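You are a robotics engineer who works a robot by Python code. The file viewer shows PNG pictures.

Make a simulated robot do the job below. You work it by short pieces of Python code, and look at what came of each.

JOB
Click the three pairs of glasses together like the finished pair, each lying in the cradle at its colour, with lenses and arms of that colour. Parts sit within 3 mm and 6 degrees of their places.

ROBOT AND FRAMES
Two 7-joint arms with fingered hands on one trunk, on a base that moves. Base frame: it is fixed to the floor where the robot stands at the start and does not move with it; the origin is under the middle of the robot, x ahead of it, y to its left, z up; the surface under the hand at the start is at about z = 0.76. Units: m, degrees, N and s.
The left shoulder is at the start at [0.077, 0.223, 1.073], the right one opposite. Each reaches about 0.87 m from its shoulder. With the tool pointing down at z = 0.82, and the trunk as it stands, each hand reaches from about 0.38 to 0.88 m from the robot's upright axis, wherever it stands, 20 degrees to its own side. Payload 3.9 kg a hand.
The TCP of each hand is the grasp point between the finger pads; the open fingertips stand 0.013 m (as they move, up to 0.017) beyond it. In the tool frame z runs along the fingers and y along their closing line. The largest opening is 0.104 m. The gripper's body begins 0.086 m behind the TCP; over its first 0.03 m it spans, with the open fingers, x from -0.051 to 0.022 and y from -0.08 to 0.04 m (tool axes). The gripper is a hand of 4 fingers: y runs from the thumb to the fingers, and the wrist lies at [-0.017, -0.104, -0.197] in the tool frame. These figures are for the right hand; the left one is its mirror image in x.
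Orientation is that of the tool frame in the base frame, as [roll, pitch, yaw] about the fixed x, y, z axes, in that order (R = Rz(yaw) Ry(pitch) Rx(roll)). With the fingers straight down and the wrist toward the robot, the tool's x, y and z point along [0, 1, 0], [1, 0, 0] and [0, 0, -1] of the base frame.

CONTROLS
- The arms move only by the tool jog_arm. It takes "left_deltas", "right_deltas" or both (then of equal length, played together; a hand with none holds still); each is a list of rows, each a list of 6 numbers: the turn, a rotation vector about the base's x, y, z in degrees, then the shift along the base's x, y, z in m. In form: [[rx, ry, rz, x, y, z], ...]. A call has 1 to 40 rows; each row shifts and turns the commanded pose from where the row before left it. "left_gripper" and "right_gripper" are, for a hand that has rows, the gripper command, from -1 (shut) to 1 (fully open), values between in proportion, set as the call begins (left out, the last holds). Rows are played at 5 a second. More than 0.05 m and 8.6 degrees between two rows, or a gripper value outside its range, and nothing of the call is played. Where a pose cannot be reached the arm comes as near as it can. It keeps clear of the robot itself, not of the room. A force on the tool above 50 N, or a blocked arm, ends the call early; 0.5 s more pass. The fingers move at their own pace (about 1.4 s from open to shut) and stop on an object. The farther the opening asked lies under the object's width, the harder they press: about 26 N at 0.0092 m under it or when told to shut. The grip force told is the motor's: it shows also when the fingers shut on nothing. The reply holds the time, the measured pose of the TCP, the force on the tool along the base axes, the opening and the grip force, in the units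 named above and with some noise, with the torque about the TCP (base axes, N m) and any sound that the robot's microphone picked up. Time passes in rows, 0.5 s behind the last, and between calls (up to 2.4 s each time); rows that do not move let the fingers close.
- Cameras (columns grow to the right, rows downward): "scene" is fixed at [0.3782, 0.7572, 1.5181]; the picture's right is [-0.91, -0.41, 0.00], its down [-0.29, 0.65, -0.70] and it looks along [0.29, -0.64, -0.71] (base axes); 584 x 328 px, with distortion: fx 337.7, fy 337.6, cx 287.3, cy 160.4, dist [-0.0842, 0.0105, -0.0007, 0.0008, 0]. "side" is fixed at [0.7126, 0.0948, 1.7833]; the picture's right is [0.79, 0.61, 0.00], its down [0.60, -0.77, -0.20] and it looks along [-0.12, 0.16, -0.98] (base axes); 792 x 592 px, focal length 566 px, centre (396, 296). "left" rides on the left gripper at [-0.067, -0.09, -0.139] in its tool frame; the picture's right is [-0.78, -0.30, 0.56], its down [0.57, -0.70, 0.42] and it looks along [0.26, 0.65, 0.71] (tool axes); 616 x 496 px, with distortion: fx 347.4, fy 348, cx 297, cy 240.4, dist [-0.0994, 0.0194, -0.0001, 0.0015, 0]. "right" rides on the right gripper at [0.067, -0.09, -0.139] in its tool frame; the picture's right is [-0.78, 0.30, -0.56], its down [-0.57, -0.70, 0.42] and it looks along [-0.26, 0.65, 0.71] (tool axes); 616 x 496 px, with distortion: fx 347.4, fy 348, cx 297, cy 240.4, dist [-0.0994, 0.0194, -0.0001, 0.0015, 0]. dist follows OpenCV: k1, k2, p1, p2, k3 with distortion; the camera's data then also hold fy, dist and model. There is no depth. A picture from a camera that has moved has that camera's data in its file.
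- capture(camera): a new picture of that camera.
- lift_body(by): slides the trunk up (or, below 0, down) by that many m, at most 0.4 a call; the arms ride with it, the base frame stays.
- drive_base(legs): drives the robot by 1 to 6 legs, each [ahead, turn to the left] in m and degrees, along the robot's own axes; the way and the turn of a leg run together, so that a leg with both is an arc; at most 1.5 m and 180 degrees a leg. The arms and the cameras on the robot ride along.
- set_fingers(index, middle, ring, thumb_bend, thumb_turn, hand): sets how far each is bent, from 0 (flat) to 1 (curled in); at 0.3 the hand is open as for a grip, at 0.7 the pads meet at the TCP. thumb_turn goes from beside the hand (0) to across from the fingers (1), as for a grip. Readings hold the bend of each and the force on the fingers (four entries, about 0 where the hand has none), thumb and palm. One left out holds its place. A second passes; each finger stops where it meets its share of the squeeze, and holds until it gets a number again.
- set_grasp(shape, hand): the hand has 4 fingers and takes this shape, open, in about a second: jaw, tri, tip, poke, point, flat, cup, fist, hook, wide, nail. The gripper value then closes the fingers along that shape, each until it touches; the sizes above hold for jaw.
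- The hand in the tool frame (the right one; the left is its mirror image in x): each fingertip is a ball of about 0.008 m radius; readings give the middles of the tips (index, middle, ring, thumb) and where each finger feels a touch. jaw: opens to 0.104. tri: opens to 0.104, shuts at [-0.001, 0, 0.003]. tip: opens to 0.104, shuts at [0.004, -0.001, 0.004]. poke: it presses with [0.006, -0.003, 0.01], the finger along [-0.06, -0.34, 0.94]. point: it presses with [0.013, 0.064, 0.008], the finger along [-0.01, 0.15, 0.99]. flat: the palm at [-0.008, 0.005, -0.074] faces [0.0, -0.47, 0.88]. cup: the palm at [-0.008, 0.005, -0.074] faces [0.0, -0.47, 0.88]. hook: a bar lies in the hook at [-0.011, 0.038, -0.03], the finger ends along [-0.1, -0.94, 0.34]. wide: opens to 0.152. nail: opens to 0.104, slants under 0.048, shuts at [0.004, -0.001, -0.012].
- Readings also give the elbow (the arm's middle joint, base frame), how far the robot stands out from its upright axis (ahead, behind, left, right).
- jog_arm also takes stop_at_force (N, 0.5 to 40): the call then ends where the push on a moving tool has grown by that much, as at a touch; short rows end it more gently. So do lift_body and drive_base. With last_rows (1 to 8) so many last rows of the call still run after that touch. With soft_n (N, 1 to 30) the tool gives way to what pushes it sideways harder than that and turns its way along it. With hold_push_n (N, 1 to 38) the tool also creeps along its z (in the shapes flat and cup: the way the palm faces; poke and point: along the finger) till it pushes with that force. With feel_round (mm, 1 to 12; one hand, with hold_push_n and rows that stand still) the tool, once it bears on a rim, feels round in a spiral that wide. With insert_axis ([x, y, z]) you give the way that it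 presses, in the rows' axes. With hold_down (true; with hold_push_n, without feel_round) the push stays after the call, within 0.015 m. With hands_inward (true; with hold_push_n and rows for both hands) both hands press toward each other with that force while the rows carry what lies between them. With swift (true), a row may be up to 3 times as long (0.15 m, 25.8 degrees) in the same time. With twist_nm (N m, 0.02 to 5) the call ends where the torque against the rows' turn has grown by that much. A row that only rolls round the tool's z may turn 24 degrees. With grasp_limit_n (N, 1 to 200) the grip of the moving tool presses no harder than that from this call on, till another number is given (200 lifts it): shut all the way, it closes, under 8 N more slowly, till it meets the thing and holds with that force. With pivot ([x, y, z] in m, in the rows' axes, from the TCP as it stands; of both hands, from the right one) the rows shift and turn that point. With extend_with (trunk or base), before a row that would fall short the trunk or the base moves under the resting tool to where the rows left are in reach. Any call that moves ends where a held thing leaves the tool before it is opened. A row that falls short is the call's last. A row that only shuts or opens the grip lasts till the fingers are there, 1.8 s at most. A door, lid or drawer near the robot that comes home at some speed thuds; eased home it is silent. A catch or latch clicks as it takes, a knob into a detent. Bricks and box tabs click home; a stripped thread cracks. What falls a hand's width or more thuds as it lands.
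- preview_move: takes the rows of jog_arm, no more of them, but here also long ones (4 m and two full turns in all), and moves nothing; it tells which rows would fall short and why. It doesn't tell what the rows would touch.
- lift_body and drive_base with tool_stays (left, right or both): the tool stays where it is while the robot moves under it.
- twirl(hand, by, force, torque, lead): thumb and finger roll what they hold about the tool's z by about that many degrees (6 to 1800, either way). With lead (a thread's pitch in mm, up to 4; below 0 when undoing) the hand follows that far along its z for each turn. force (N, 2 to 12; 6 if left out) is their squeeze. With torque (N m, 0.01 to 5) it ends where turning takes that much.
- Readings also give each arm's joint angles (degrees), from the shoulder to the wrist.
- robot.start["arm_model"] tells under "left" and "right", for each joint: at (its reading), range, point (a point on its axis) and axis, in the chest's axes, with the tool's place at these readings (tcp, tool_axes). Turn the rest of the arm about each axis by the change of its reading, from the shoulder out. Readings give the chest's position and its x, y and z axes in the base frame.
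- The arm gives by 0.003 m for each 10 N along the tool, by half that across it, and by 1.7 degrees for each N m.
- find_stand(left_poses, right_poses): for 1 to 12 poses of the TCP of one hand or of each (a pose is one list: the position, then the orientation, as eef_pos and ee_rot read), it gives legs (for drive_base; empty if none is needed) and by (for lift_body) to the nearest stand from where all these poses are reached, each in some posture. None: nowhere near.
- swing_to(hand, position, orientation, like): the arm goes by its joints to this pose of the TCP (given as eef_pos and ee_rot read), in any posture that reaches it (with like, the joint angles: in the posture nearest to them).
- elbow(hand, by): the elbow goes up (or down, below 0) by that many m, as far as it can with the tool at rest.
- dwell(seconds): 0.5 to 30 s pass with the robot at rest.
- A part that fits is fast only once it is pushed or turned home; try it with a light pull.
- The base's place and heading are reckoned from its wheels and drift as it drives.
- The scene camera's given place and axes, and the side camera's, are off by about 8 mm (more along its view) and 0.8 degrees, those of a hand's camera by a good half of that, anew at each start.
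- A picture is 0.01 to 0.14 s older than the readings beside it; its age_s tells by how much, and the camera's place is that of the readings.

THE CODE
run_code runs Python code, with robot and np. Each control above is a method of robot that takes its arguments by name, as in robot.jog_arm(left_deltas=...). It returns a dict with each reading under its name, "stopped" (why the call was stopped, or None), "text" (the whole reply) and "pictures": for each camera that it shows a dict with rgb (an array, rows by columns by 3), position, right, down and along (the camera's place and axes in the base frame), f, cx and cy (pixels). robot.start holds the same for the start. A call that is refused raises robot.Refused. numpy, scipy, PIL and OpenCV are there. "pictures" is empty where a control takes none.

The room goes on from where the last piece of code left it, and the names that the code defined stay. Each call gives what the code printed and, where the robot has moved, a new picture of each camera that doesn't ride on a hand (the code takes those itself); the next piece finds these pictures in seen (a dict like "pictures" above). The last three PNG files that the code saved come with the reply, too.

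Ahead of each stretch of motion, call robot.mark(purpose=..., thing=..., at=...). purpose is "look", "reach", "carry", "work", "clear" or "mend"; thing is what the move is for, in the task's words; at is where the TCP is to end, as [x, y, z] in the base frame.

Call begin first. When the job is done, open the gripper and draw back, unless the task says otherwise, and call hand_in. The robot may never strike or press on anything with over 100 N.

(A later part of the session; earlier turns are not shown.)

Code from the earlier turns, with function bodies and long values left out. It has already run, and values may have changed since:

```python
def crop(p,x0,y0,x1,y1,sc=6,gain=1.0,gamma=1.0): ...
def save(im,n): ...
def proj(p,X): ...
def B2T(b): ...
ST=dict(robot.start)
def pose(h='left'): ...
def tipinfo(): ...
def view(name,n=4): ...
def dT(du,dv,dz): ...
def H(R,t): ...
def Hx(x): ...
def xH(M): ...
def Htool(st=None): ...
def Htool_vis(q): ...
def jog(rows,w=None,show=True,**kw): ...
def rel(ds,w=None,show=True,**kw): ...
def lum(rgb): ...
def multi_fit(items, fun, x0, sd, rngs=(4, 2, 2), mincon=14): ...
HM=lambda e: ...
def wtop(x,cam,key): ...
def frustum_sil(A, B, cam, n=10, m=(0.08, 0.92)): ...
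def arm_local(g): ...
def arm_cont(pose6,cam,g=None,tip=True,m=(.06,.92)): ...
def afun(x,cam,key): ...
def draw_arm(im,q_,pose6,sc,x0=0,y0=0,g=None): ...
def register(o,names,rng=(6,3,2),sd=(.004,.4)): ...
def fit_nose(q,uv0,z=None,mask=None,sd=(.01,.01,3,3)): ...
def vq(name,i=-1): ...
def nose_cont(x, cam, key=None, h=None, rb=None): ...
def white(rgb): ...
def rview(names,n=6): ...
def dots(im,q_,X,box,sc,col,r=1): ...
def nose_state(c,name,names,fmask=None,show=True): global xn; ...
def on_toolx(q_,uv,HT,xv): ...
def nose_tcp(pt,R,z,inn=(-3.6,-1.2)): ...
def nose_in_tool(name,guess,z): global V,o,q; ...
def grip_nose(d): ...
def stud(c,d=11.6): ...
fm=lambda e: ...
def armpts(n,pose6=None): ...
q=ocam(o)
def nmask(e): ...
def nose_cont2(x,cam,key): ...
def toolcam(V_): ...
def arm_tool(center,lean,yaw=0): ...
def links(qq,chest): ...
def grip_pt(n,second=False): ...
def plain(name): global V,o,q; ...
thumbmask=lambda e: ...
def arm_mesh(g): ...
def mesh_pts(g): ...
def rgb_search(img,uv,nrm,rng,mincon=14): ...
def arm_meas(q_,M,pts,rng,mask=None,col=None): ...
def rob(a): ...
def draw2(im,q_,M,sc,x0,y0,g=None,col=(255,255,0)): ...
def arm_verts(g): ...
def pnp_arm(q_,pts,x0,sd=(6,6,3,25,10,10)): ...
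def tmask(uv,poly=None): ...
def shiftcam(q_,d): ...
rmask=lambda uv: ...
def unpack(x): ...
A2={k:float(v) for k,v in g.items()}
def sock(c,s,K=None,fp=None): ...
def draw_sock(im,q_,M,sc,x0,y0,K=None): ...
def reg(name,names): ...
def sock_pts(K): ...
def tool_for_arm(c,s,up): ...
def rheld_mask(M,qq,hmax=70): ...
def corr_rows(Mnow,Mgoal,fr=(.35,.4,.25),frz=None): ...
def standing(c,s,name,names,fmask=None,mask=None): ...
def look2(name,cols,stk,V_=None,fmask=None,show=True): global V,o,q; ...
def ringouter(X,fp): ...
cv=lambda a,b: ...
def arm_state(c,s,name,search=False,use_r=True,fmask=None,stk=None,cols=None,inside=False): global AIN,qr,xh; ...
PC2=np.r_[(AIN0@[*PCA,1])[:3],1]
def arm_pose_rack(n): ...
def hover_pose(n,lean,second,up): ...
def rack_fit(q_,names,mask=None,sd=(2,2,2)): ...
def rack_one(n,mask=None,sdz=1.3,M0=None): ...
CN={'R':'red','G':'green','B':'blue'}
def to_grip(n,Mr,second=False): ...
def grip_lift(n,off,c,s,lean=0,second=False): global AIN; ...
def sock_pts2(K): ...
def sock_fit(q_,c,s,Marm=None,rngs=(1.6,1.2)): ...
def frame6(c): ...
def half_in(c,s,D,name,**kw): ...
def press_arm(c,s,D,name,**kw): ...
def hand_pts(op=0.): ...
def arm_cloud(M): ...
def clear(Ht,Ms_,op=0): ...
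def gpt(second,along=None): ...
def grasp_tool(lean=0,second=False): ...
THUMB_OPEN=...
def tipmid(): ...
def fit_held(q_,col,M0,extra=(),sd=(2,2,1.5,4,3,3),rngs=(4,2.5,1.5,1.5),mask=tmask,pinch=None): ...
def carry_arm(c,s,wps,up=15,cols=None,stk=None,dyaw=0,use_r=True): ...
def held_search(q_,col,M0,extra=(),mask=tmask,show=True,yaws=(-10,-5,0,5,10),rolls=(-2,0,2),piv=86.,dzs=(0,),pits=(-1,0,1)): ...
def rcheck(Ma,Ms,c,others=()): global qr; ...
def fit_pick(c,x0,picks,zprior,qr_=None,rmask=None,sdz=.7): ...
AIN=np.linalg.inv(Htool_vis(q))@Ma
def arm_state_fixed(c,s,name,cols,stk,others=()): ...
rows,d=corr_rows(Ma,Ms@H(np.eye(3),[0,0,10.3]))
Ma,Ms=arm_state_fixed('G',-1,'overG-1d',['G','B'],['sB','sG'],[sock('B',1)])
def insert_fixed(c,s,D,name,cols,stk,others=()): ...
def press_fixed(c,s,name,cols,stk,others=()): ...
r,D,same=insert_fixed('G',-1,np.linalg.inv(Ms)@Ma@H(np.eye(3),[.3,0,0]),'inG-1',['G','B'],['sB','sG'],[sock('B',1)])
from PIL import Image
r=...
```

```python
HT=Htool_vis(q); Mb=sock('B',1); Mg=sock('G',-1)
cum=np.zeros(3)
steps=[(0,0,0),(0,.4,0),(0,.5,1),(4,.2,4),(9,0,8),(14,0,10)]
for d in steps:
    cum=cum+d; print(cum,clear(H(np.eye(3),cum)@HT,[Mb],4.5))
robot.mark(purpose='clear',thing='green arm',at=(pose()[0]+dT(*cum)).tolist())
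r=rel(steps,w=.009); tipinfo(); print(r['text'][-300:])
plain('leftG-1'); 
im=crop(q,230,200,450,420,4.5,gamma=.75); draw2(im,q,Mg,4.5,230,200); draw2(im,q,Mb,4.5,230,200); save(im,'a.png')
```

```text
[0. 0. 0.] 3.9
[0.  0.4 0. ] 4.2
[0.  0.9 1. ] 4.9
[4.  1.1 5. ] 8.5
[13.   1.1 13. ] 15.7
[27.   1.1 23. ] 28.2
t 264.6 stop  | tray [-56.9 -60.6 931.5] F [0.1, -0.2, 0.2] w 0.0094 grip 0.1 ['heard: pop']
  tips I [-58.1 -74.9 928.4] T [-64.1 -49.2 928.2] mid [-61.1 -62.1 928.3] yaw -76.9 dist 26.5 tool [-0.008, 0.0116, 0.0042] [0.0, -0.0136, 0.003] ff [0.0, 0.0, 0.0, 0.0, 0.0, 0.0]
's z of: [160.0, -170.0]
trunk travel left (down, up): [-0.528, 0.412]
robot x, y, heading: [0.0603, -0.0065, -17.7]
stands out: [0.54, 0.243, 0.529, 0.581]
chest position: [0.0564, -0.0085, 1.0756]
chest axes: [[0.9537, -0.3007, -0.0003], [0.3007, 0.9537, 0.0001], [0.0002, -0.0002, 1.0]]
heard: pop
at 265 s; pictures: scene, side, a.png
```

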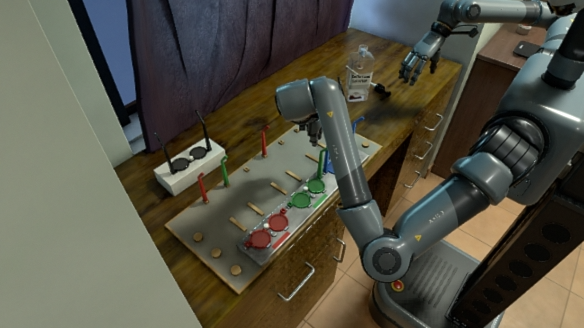

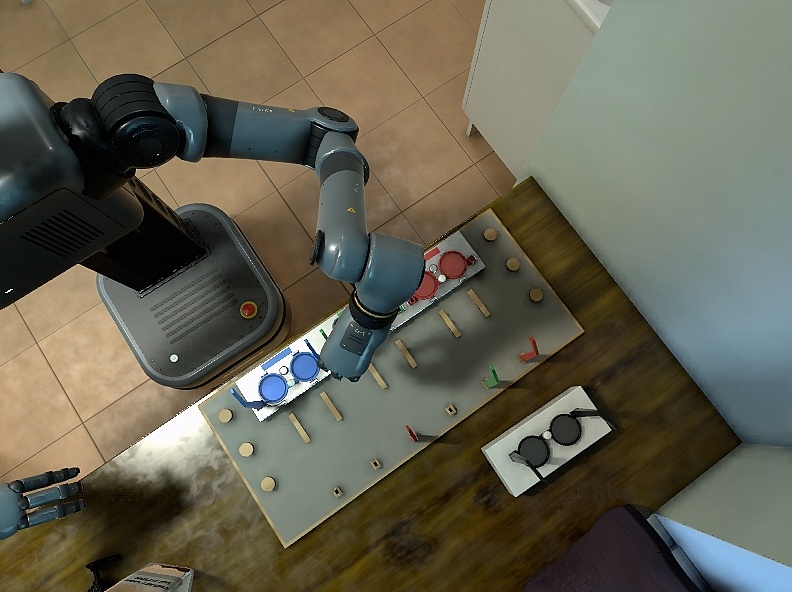

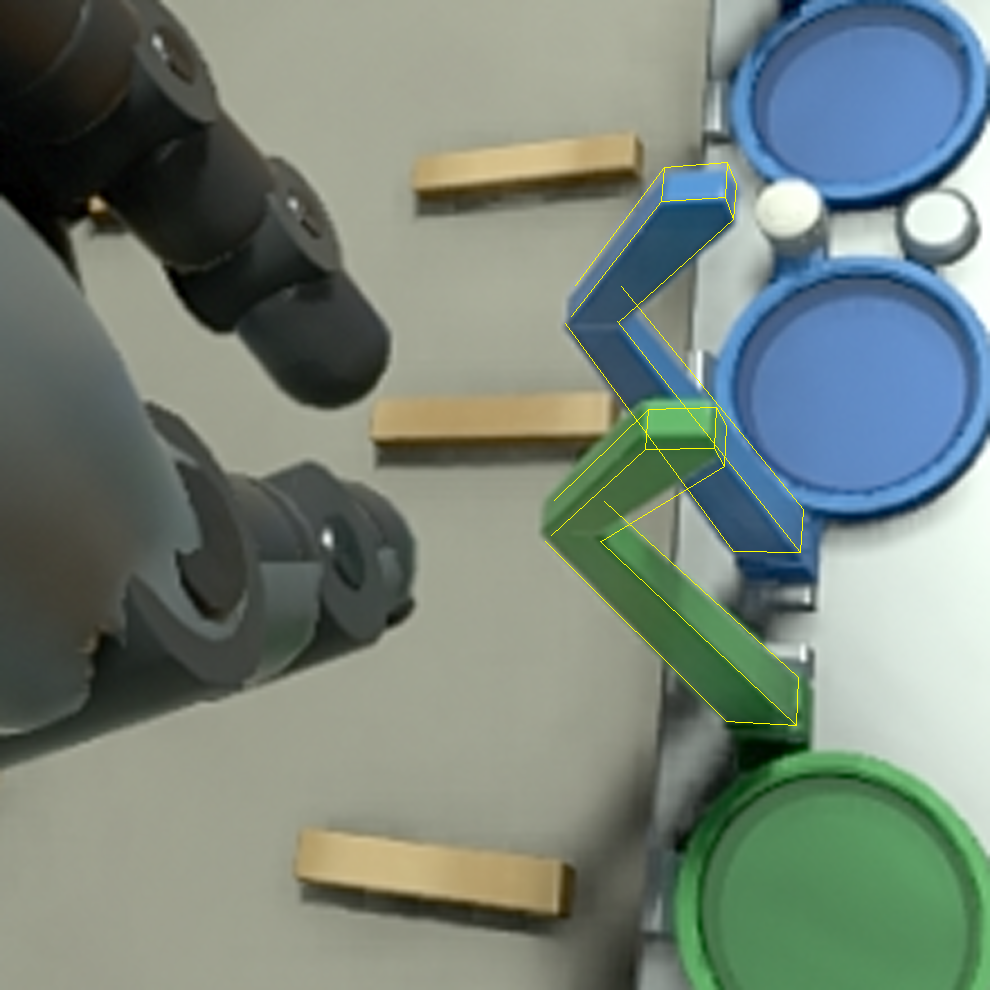

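```python
print(THUMB_OPEN)
look2('afterG-1',['G','B'],['sG','sB'])
xs={}
for c,s in (('G',-1),('B',1)):
    x,ms=held_search(q,c,sock(c,s),mask=lambda uv:uv[:,0]>325,yaws=(-7,0,7),rolls=(-2,0,2),piv=0); xs[c]=x
    print(c,'ARM in socket frame',np.round(xH(np.linalg.inv(sock(c,s))@Hx(x)),2))
box=np.array([335,225,430,380]); im=crop(q,*box,7,gamma=.75); im2=im.copy()
for c in 'GB': draw2(im,q,Hx(xs[c]),7,*box[:2])
save(np.hstack([im,im2]),'a.png')
qr,o2=rview(['sB','sG','sR','cG','cB']); box=np.array([270,0,360,150]); im=crop(qr,*box,7,gamma=.75); im2=im.copy()
draw2(im,qr,sock('G',-1),7,*box[:2]); draw2(im,qr,sock('B',1),7,*box[:2],col=(255,0,255)); save(np.hstack([im,im2]),'b.png')
```

```text
[[250. 300.]
 [270. 300.]
 [285. 312.]
 [300. 310.]
 [316. 314.]
 [327. 327.]
 [327. 345.]
 [318. 356.]
 [250. 385.]]
afterG-1 TCP shift [-0.3   0.11  0.52] rot [ 0.11 -0.06  0.03] frames [ -88.98    0.76    0.52  -88.87 -162.59   -0.35] sd [0.15 0.19 0.18 0.14 0.22 0.18] {'sG': 17, 'sB': 24} [37, 49] 0.24
scores [69.3, 69.1, 67.3, 67.1] yaw/pitch [[0.7, 0.0], [0.7, 0.0], [0.8, -0.0], [0.7, 0.0]]
held [-77.24 -65.1  800.37   0.65   0.01   0.37] sd [0.3  0.23 0.88 0.41 0.08 0.13] [69] 0.19 pinch [ 15.9   3.8 128.5]
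G ARM in socket frame [-0.46  0.5   2.67  0.13  0.01  0.37]
scores [65.0, 64.9, 63.6, 63.0] yaw/pitch [[-1.9, 0.5], [-2.1, 0.6], [-2.2, 0.5], [-1.7, 0.5]]
held [-78.73 -92.6  801.32  -2.     0.46   0.78] sd [0.32 0.35 0.92 0.54 0.09 0.17] [64] 0.19 pinch [ 15.2  33.  127.2]
B ARM in socket frame [-1.89  3.59  3.62 -1.65  0.46  0.78]
at 265 s; pictures: a.png, b.png
```

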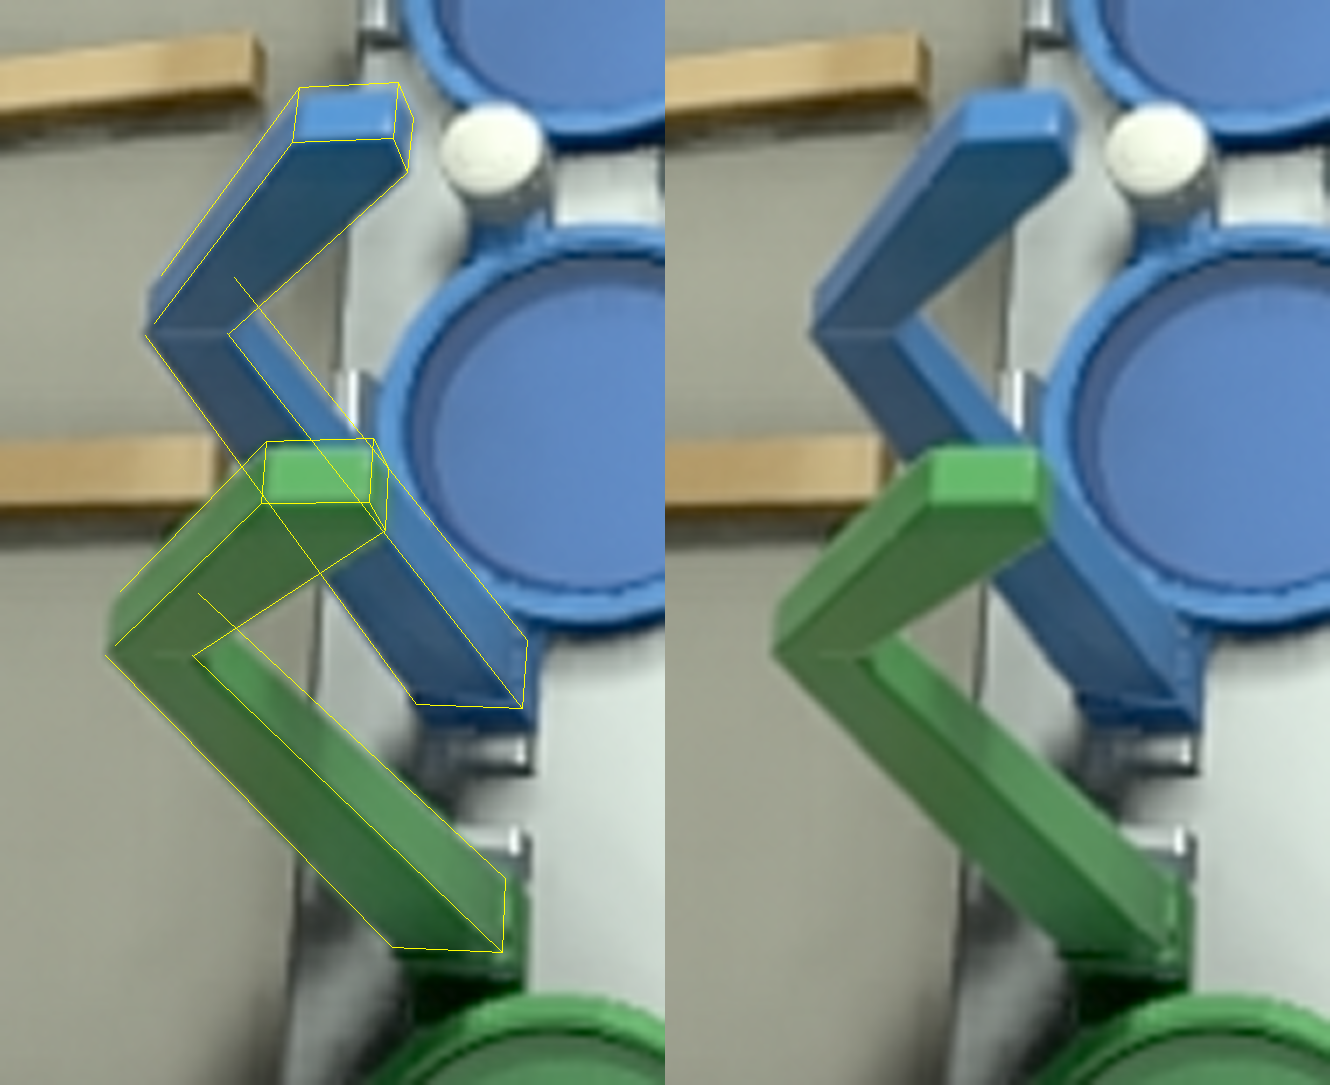

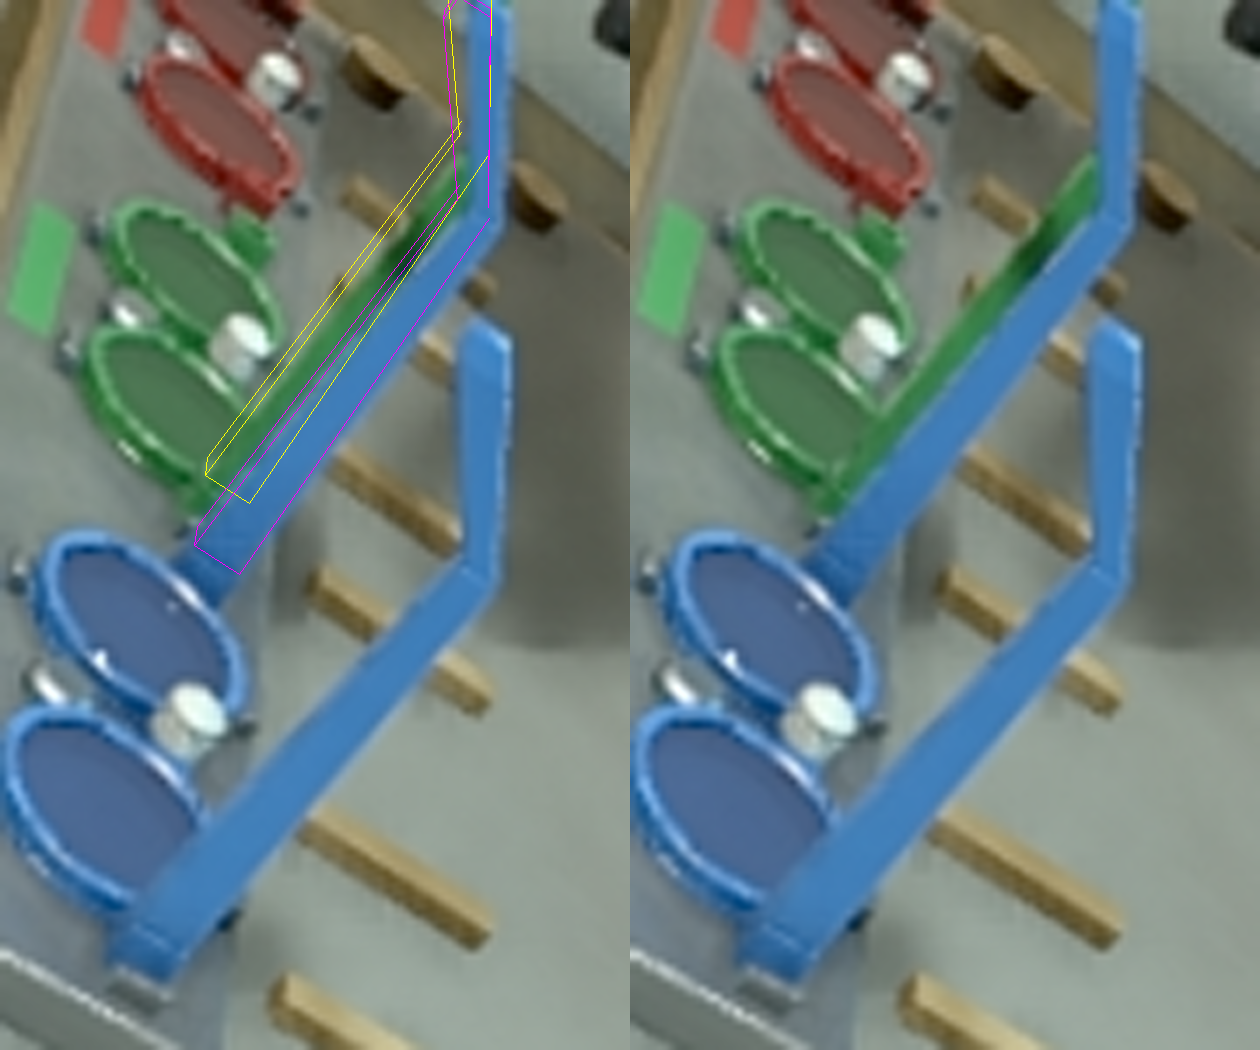

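```python
V=view('afterG-1b',16); q['rgb']=V['rgb']
box=np.array([378,305,412,375]); im=crop(q,*box,16,gamma=.6); im2=im.copy()
draw2(im,q,sock('G',-1),16,*box[:2]); draw2(im,q,sock('B',1),16,*box[:2],col=(255,0,255))
save(np.hstack([im,im2]),'a.png')
```

```text
at 265 s; pictures: a.png
```

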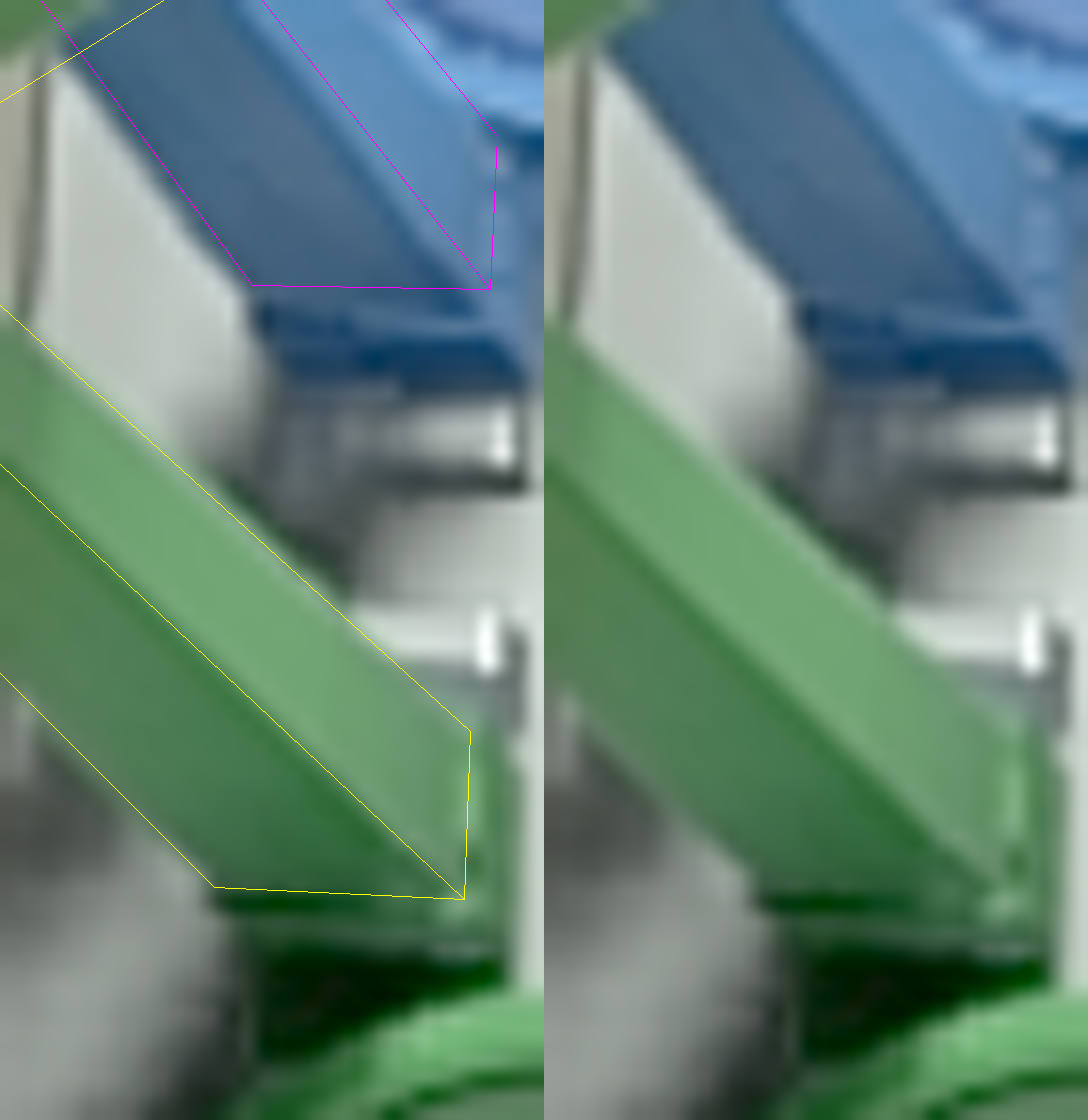

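```python
Mr=sock('G',-1)@H(np.eye(3),[.3,-.6,.7])
print('gpt',gpt(True),'PC2',PC2,'tipmid',tipmid())
off=(Mr@gpt(True))[:3]-(Htool()@PC2)[:3]; off[2]-=1.5; print('off',np.round(off,1), 'open mid',np.round((Htool()@tipmid())[:3],1),'PC2',np.round((Htool()@PC2)[:3],1))
cum=np.zeros(3); steps=[(off[0]*.3,off[1]*.7,off[2]*.3),(off[0]*.3,off[1]*.3,off[2]*.3),(off[0]*.25,0,off[2]*.25),(off[0]*.15,0,off[2]*.15)]
for d in steps:
    cum=cum+d; print(np.round(cum,1),clear(H(np.eye(3),cum)@Htool(),[sock('B',1)],4.5),clear(H(np.eye(3),cum)@Htool(),[Mr],4.5))
```

```text
gpt [-11.8    0.   109.29   1.  ] PC2 [-2.7665 -1.1672  5.3171  1.    ] tipmid [-4.  -1.   3.6  1. ]
off [-28.   -4.9 -20.3] open mid [-61.1 -62.1 928.3] PC2 [-60.3 -61.4 926.5]
[-8.4 -3.4 -6.1] 20.4 13.0
[-16.8  -4.9 -12.2] 12.0 3.7
[-23.8  -4.9 -17.2] 6.7 0.2
[-28.   -4.9 -20.3] 3.6 0.6
at 265 s; pictures: none, as the robot has not moved
```

```python
off[1]=-3.9
steps=[(off[0]*.3,off[1]*.7,off[2]*.3),(off[0]*.3,off[1]*.3,off[2]*.3),(off[0]*.25,0,off[2]*.25),(off[0]*.15,0,off[2]*.15)]
robot.mark(purpose='mend',thing='green arm',at=(pose()[0]+dT(*off)).tolist())
r=rel(steps); tipinfo()
look2('regripG',['G','B'],['sG','sB'])
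print('grip point - pinch',np.round((Mr@gpt(True))[:3]-(Htool_vis(q)@PC2)[:3],2))
box=np.array([250,220,430,400]); im=crop(q,*box,5.5,gamma=.6); im2=im.copy()
draw2(im,q,Mr,5.5,*box[:2]); draw2(im,q,sock('B',1),5.5,*box[:2],col=(255,0,255)); save(np.hstack([im,im2]),'a.png')
```

```text
t 265.6 stop  | tray [-85.8 -64.8 911.1] F [-0.5, 0.6, -0.3] w 0.0094 grip 0.1 []
  tips I [-87.  -79.2 908.1] T [-93.1 -53.4 907.8] mid [-90.  -66.3 907.9] yaw -76.7 dist 26.5 tool [-0.008, 0.0116, 0.0042] [0.0, -0.0136, 0.003] ff [0.1, 0.0, 0.0, 0.0, 0.1, 0.1]
regripG TCP shift [-0.3  -0.71  0.24] rot [ 0.12 -0.1   0.1 ] frames [ -88.81    0.79    0.59  -88.5  -162.65   -0.57] sd [0.16 0.2  0.19 0.16 0.23 0.19] {'sG': 17, 'sB': 24} [36, 49] 0.27
grip point - pinch [1.2  0.07 1.38]
at 266 s; pictures: scene, side, a.png
```

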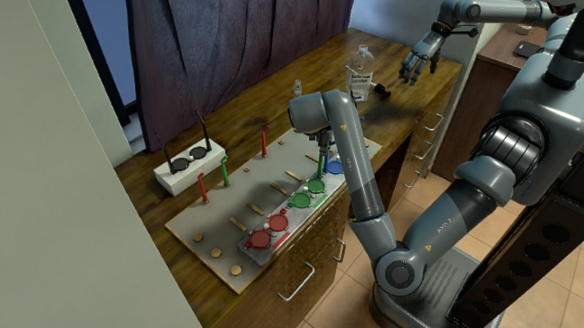

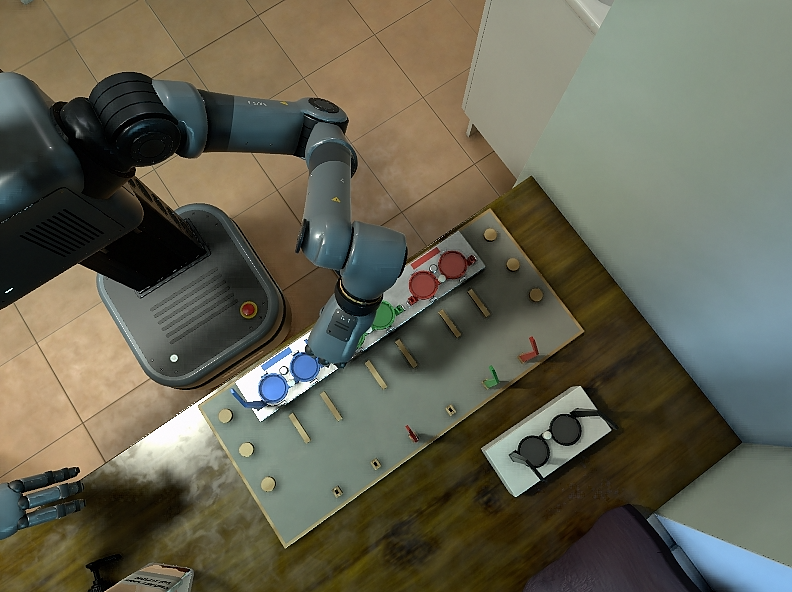

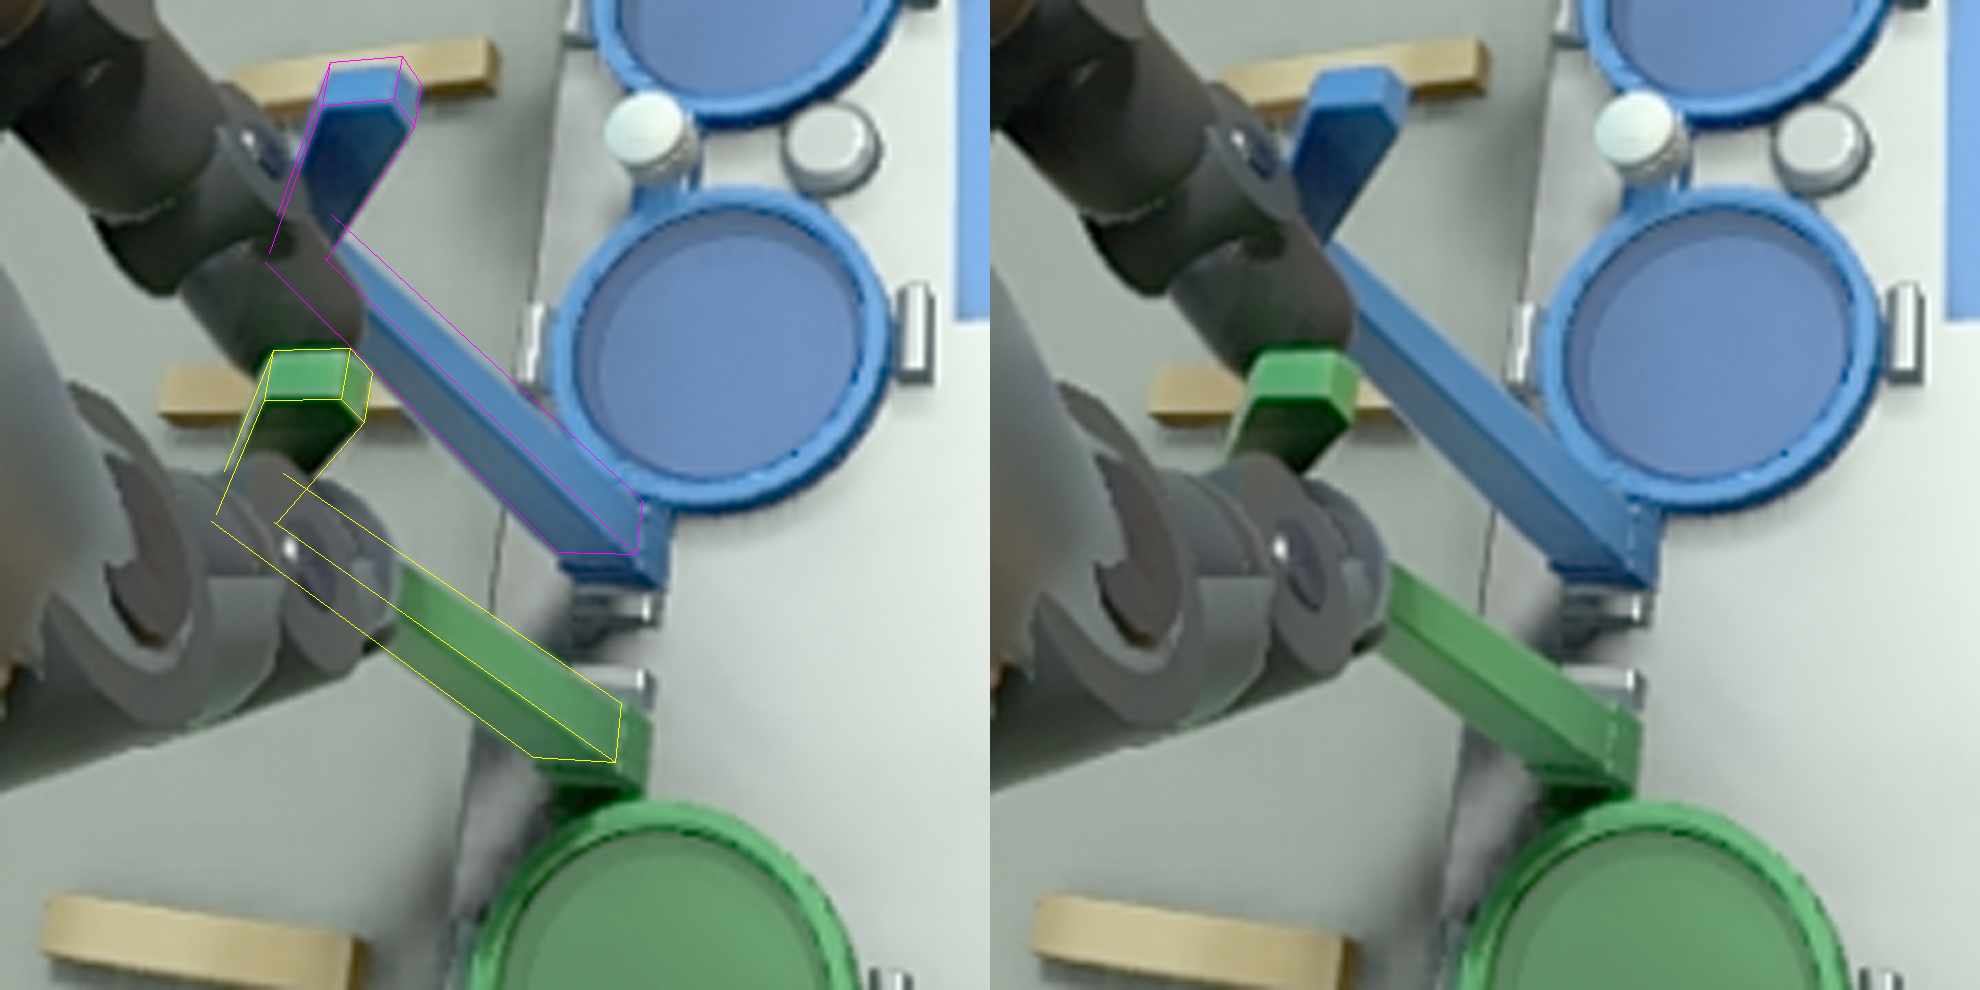

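```python
robot.mark(purpose='mend',thing='green arm',at=(pose()[0]+dT(0,0,3)).tolist())
z0=B2T(pose()[0])[2]*1000
r=rel([(0,0,0)]*2,w=0,grasp_limit_n=10); tipinfo()
ff=r['left_finger forces']
if min(ff[0],ff[4])>4:
    r=rel([(0,0,1.5)]*2); tipinfo()
look2('pullG',['G','B'],['sG','sB'])
box=np.array([280,220,430,400]); im=crop(q,*box,6,gamma=.6); im2=im.copy()
draw2(im,q,Mr@H(np.eye(3),[0,0,3]),6,*box[:2]); draw_sock(im,q,sock('G',-1),6,*box[:2]); draw2(im,q,sock('B',1),6,*box[:2],col=(255,0,255)); save(np.hstack([im,im2]),'a.png')
```

```text
t 266.7 stop  | tray [-85.4 -65.  911.3] F [0.4, -0.8, 1.0] w 0.0006 grip 9.9 []
  tips I [-88.7 -74.2 908.5] T [-87.3 -58.2 909. ] mid [-88.  -66.2 908.8] yaw -94.7 dist 16.0 tool [-0.0071, 0.0061, 0.0037] [0.0021, -0.0069, 0.0019] ff [8.8, 0.0, 0.1, 0.0, 8.8, 0.0]
t 267.6 stop  | tray [-86.2 -65.9 912. ] F [-0.8, -0.2, 0.5] w 0.0 grip 9.3 []
  tips I [-89.4 -75.  909.2] T [-89.1 -59.2 909.4] mid [-89.3 -67.1 909.3] yaw -91.1 dist 15.8 tool [-0.0071, 0.0061, 0.0037] [0.0012, -0.0073, 0.0023] ff [10.2, 0.0, 0.1, 0.1, 10.2, 0.1]
pullG TCP shift [-0.69  0.3   1.36] rot [ 0.09 -0.12  0.03] frames [ -89.41    0.61   -0.37  -88.57 -162.6    -0.64] sd [0.16 0.2  0.19 0.16 0.22 0.18] {'sG': 17, 'sB': 24} [37, 49] 0.24
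at 268 s; pictures: scene, side, a.png
```

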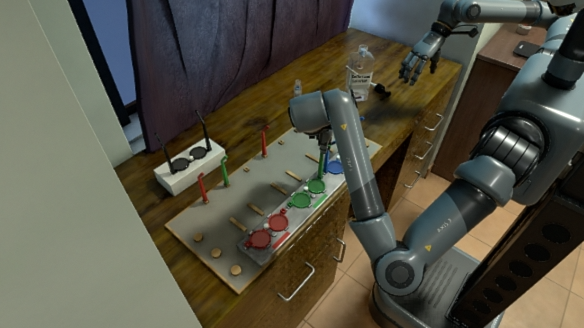

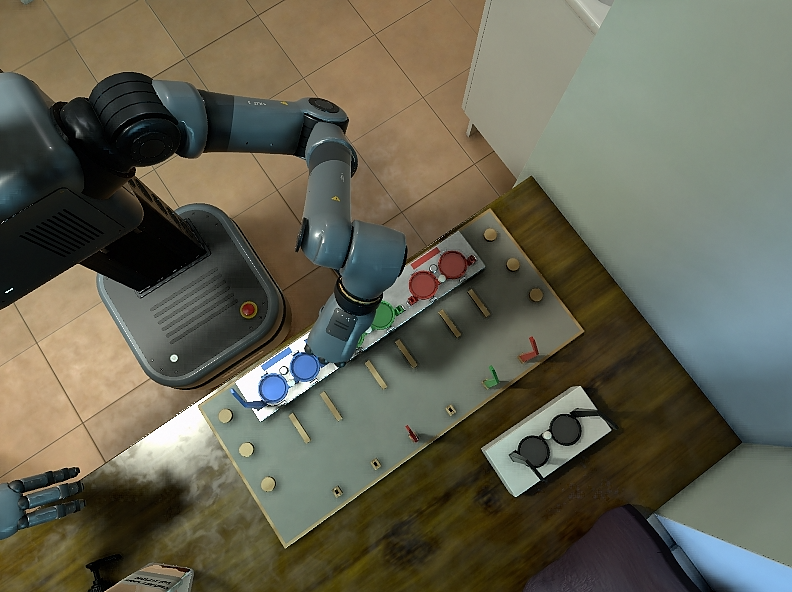

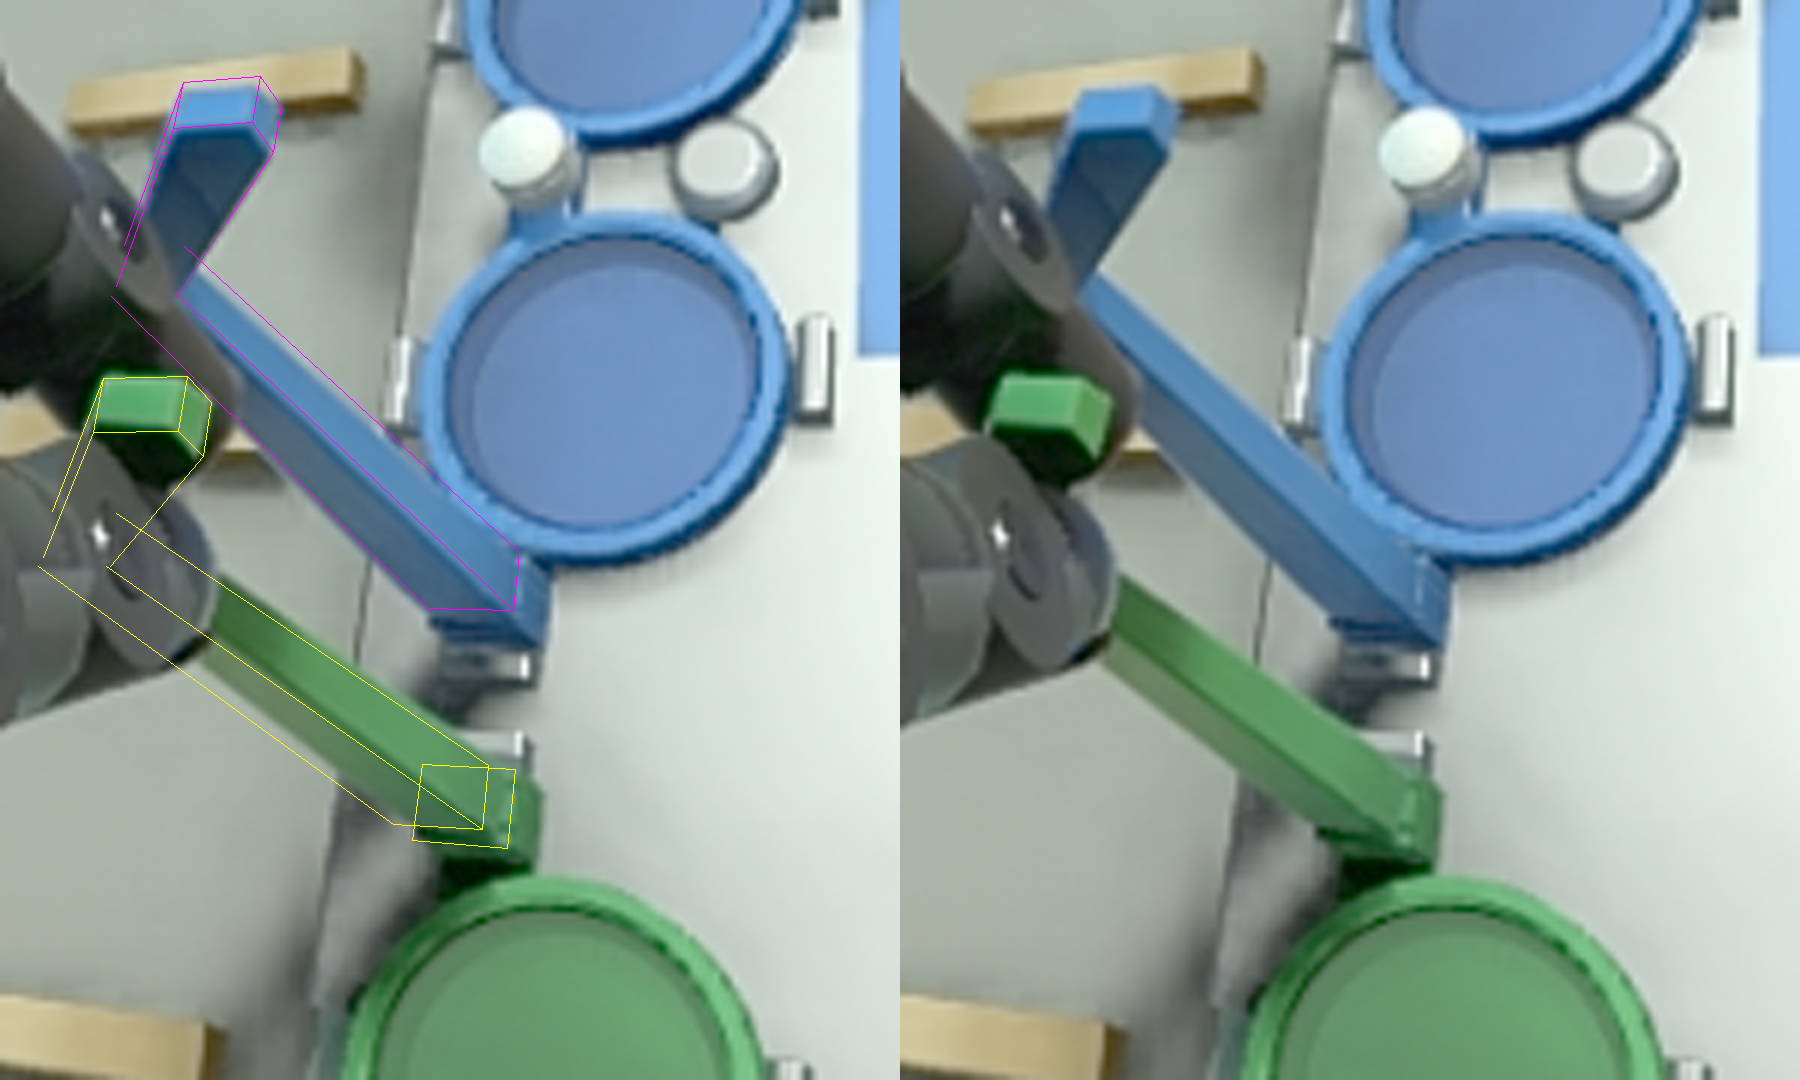

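```python
robot.mark(purpose='mend',thing='green arm',at=(pose()[0]+dT(0,0,12)).tolist())
r=rel([(0,0,2),(0,0,3),(0,0,4),(0,0,3)]); tipinfo()
look2('liftG',['G','B'],['sG','sB'])
M0=Mr@H(np.eye(3),[0,0,Htool_vis(q)[2,3]-911.5])
x,ms=held_search(q,'G',M0,piv=107)
box=np.array([280,240,430,420]); im=crop(q,*box,6,gamma=.6); im2=im.copy()
draw2(im,q,Hx(x),6,*box[:2]); draw_sock(im,q,sock('G',-1),6,*box[:2]); save(np.hstack([im,im2]),'a.png'); print(np.round(xH(M0),2))
```

```text
t 268.7 stop  | tray [-86.1 -65.3 924.5] F [-0.1, 0.1, -1.7] w 0.0 grip 10.3 []
  tips I [-89.3 -74.5 921.7] T [-89.  -58.7 921.9] mid [-89.1 -66.6 921.8] yaw -91.0 dist 15.8 tool [-0.0071, 0.0061, 0.0037] [0.0012, -0.0073, 0.0023] ff [10.3, 0.0, 0.1, 0.0, 10.4, 0.0]
liftG TCP shift [-1.23  0.35  1.06] rot [ 0.09 -0.03  0.09] frames [ -89.42    0.52   -0.43  -88.62 -162.65   -0.62] sd [0.16 0.2  0.19 0.16 0.22 0.18] {'sG': 17, 'sB': 24} [37, 50] 0.26
scores [47.6, 47.0, 46.1, 45.9] yaw/pitch [[-2.3, 2.2], [-2.5, 2.1], [-2.3, 2.2], [-2.3, 2.2]]
held [-79.58 -65.61 810.26  -2.28   2.21   1.11] sd [0.28 0.17 0.6  0.5  0.11 0.11] [51] 0.19 pinch [-15.1   1.2 112.1]
[-76.47 -66.19 812.46   0.52   0.     0.  ]
at 269 s; pictures: scene, side, a.png
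```

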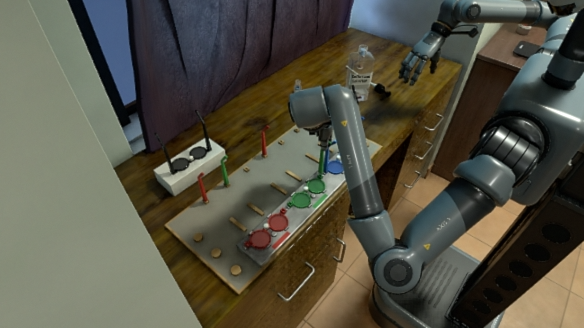

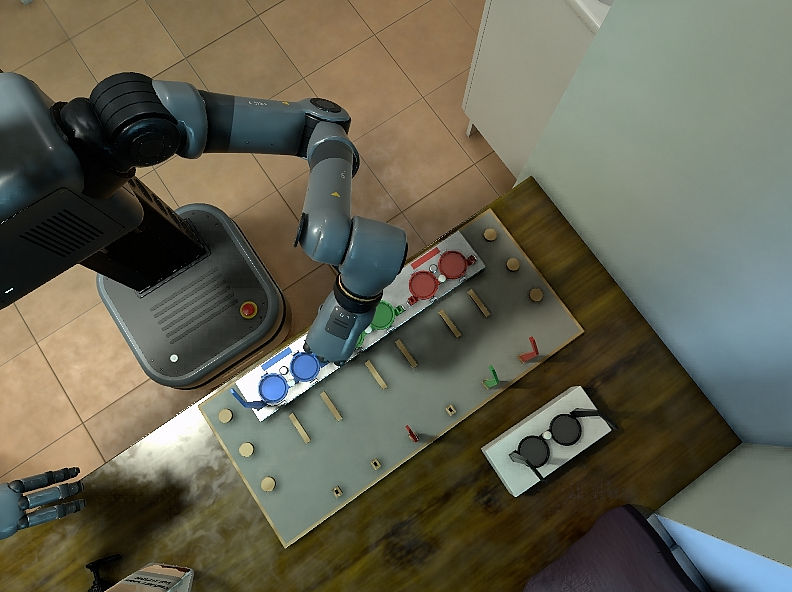

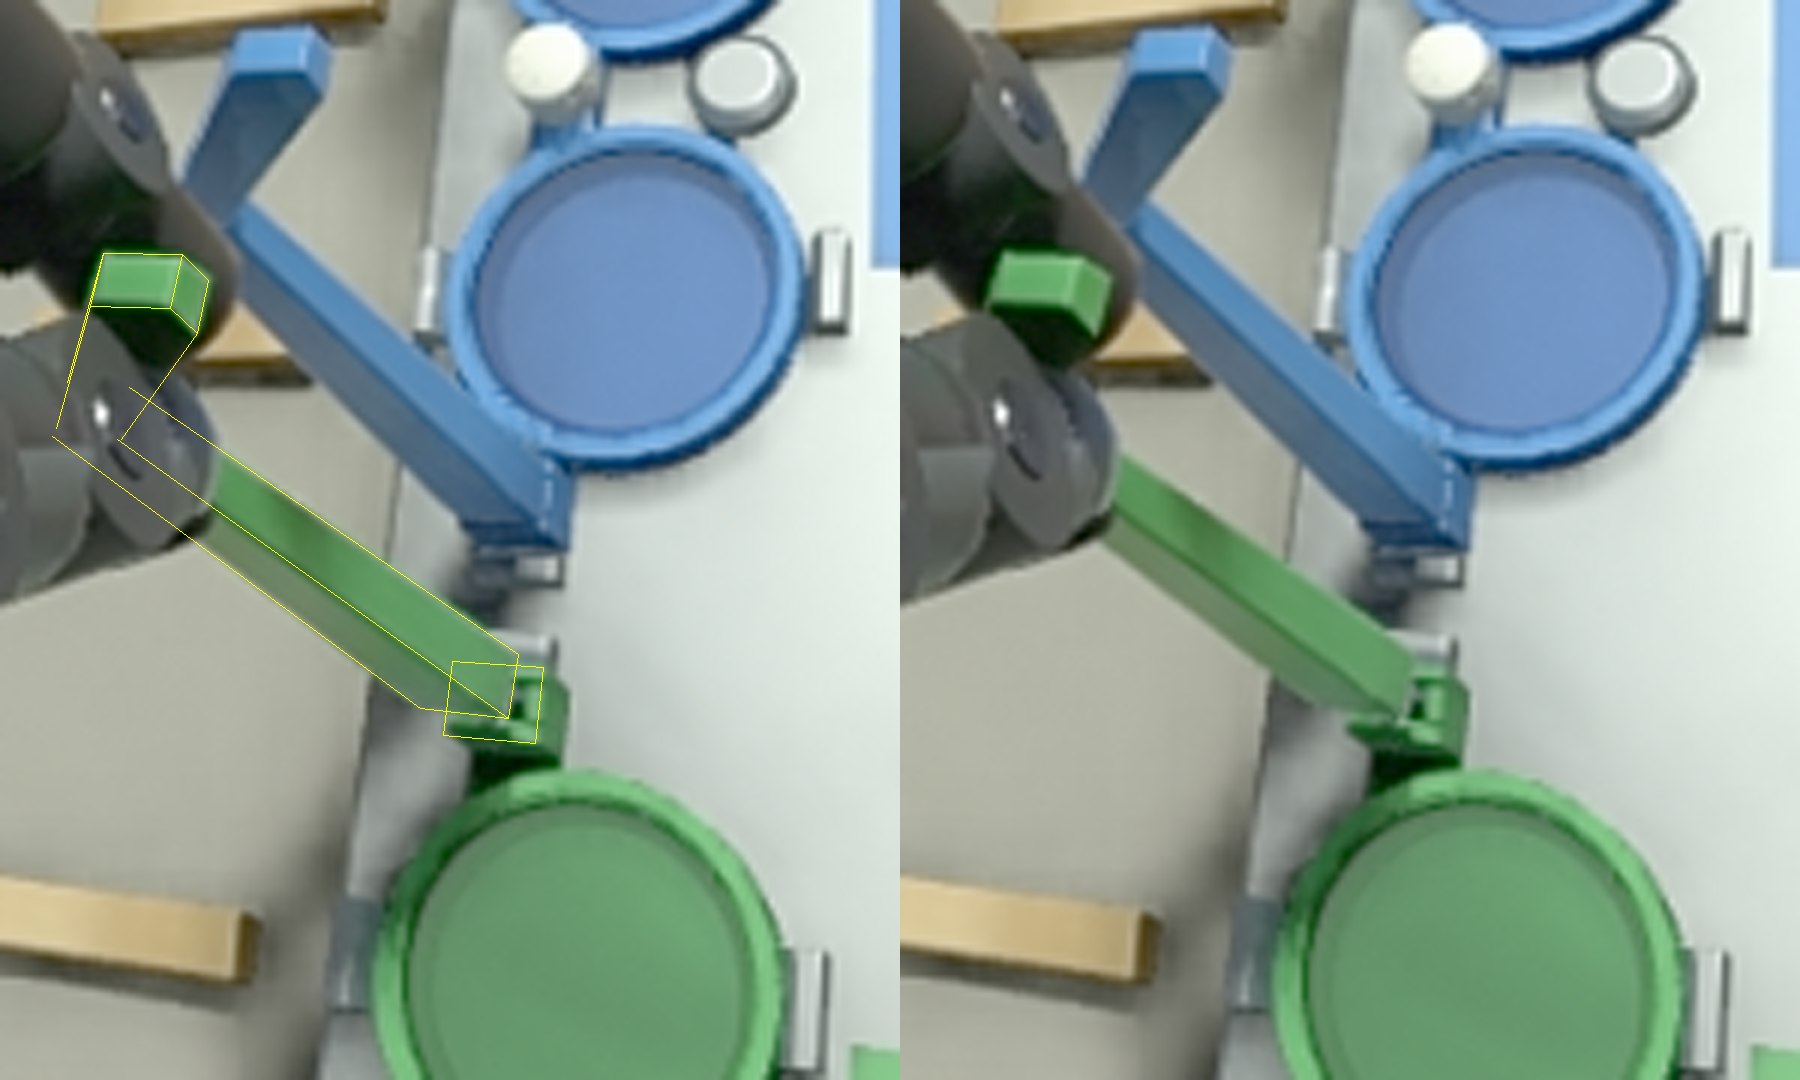

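```python
Ma=Hx(x); Ms=sock('G',-1)
a=proj(q,Ms[:3,3])[0].astype(int); b2=np.array([a[0]-24,a[1]-24,a[0]+21,a[1]+21]); im2=crop(q,*b2,20,gamma=.6); im3=im2.copy(); draw2(im2,q,Ma,20,*b2[:2]); draw_sock(im2,q,Ms,20,*b2[:2]); save(np.hstack([im2,im3]),'a.png'); print(b2)
vv=arm_verts(A2)
for k in ('a--','a-+','a++','a+-'): print(k,vv[k],np.round(proj(q,Ma[:3,:3]@vv[k]+Ma[:3,3])[0],2))
qr,o2=rview(['sB','sG','sR','cG','cB']); box=np.array([285,0,355,90]); im=crop(qr,*box,11,gamma=.75); im2=im.copy()
draw2(im,qr,Ma,11,*box[:2]); draw2(im,qr,sock('B',1),11,*box[:2],col=(255,0,255)); save(np.hstack([im,im2]),'b.png')
```

```text
[337 332 382 377]
a-- [-6.1236 -4.0703  0.    ] [365.84 348.64]
a-+ [-6.1236  4.0703  0.    ] [364.33 359.2 ]
a++ [6.1236 4.0703 0.    ] [349.66 357.66]
a+- [ 6.1236 -4.0703  0.    ] [351.31 347.37]
at 269 s; pictures: a.png, b.png
```

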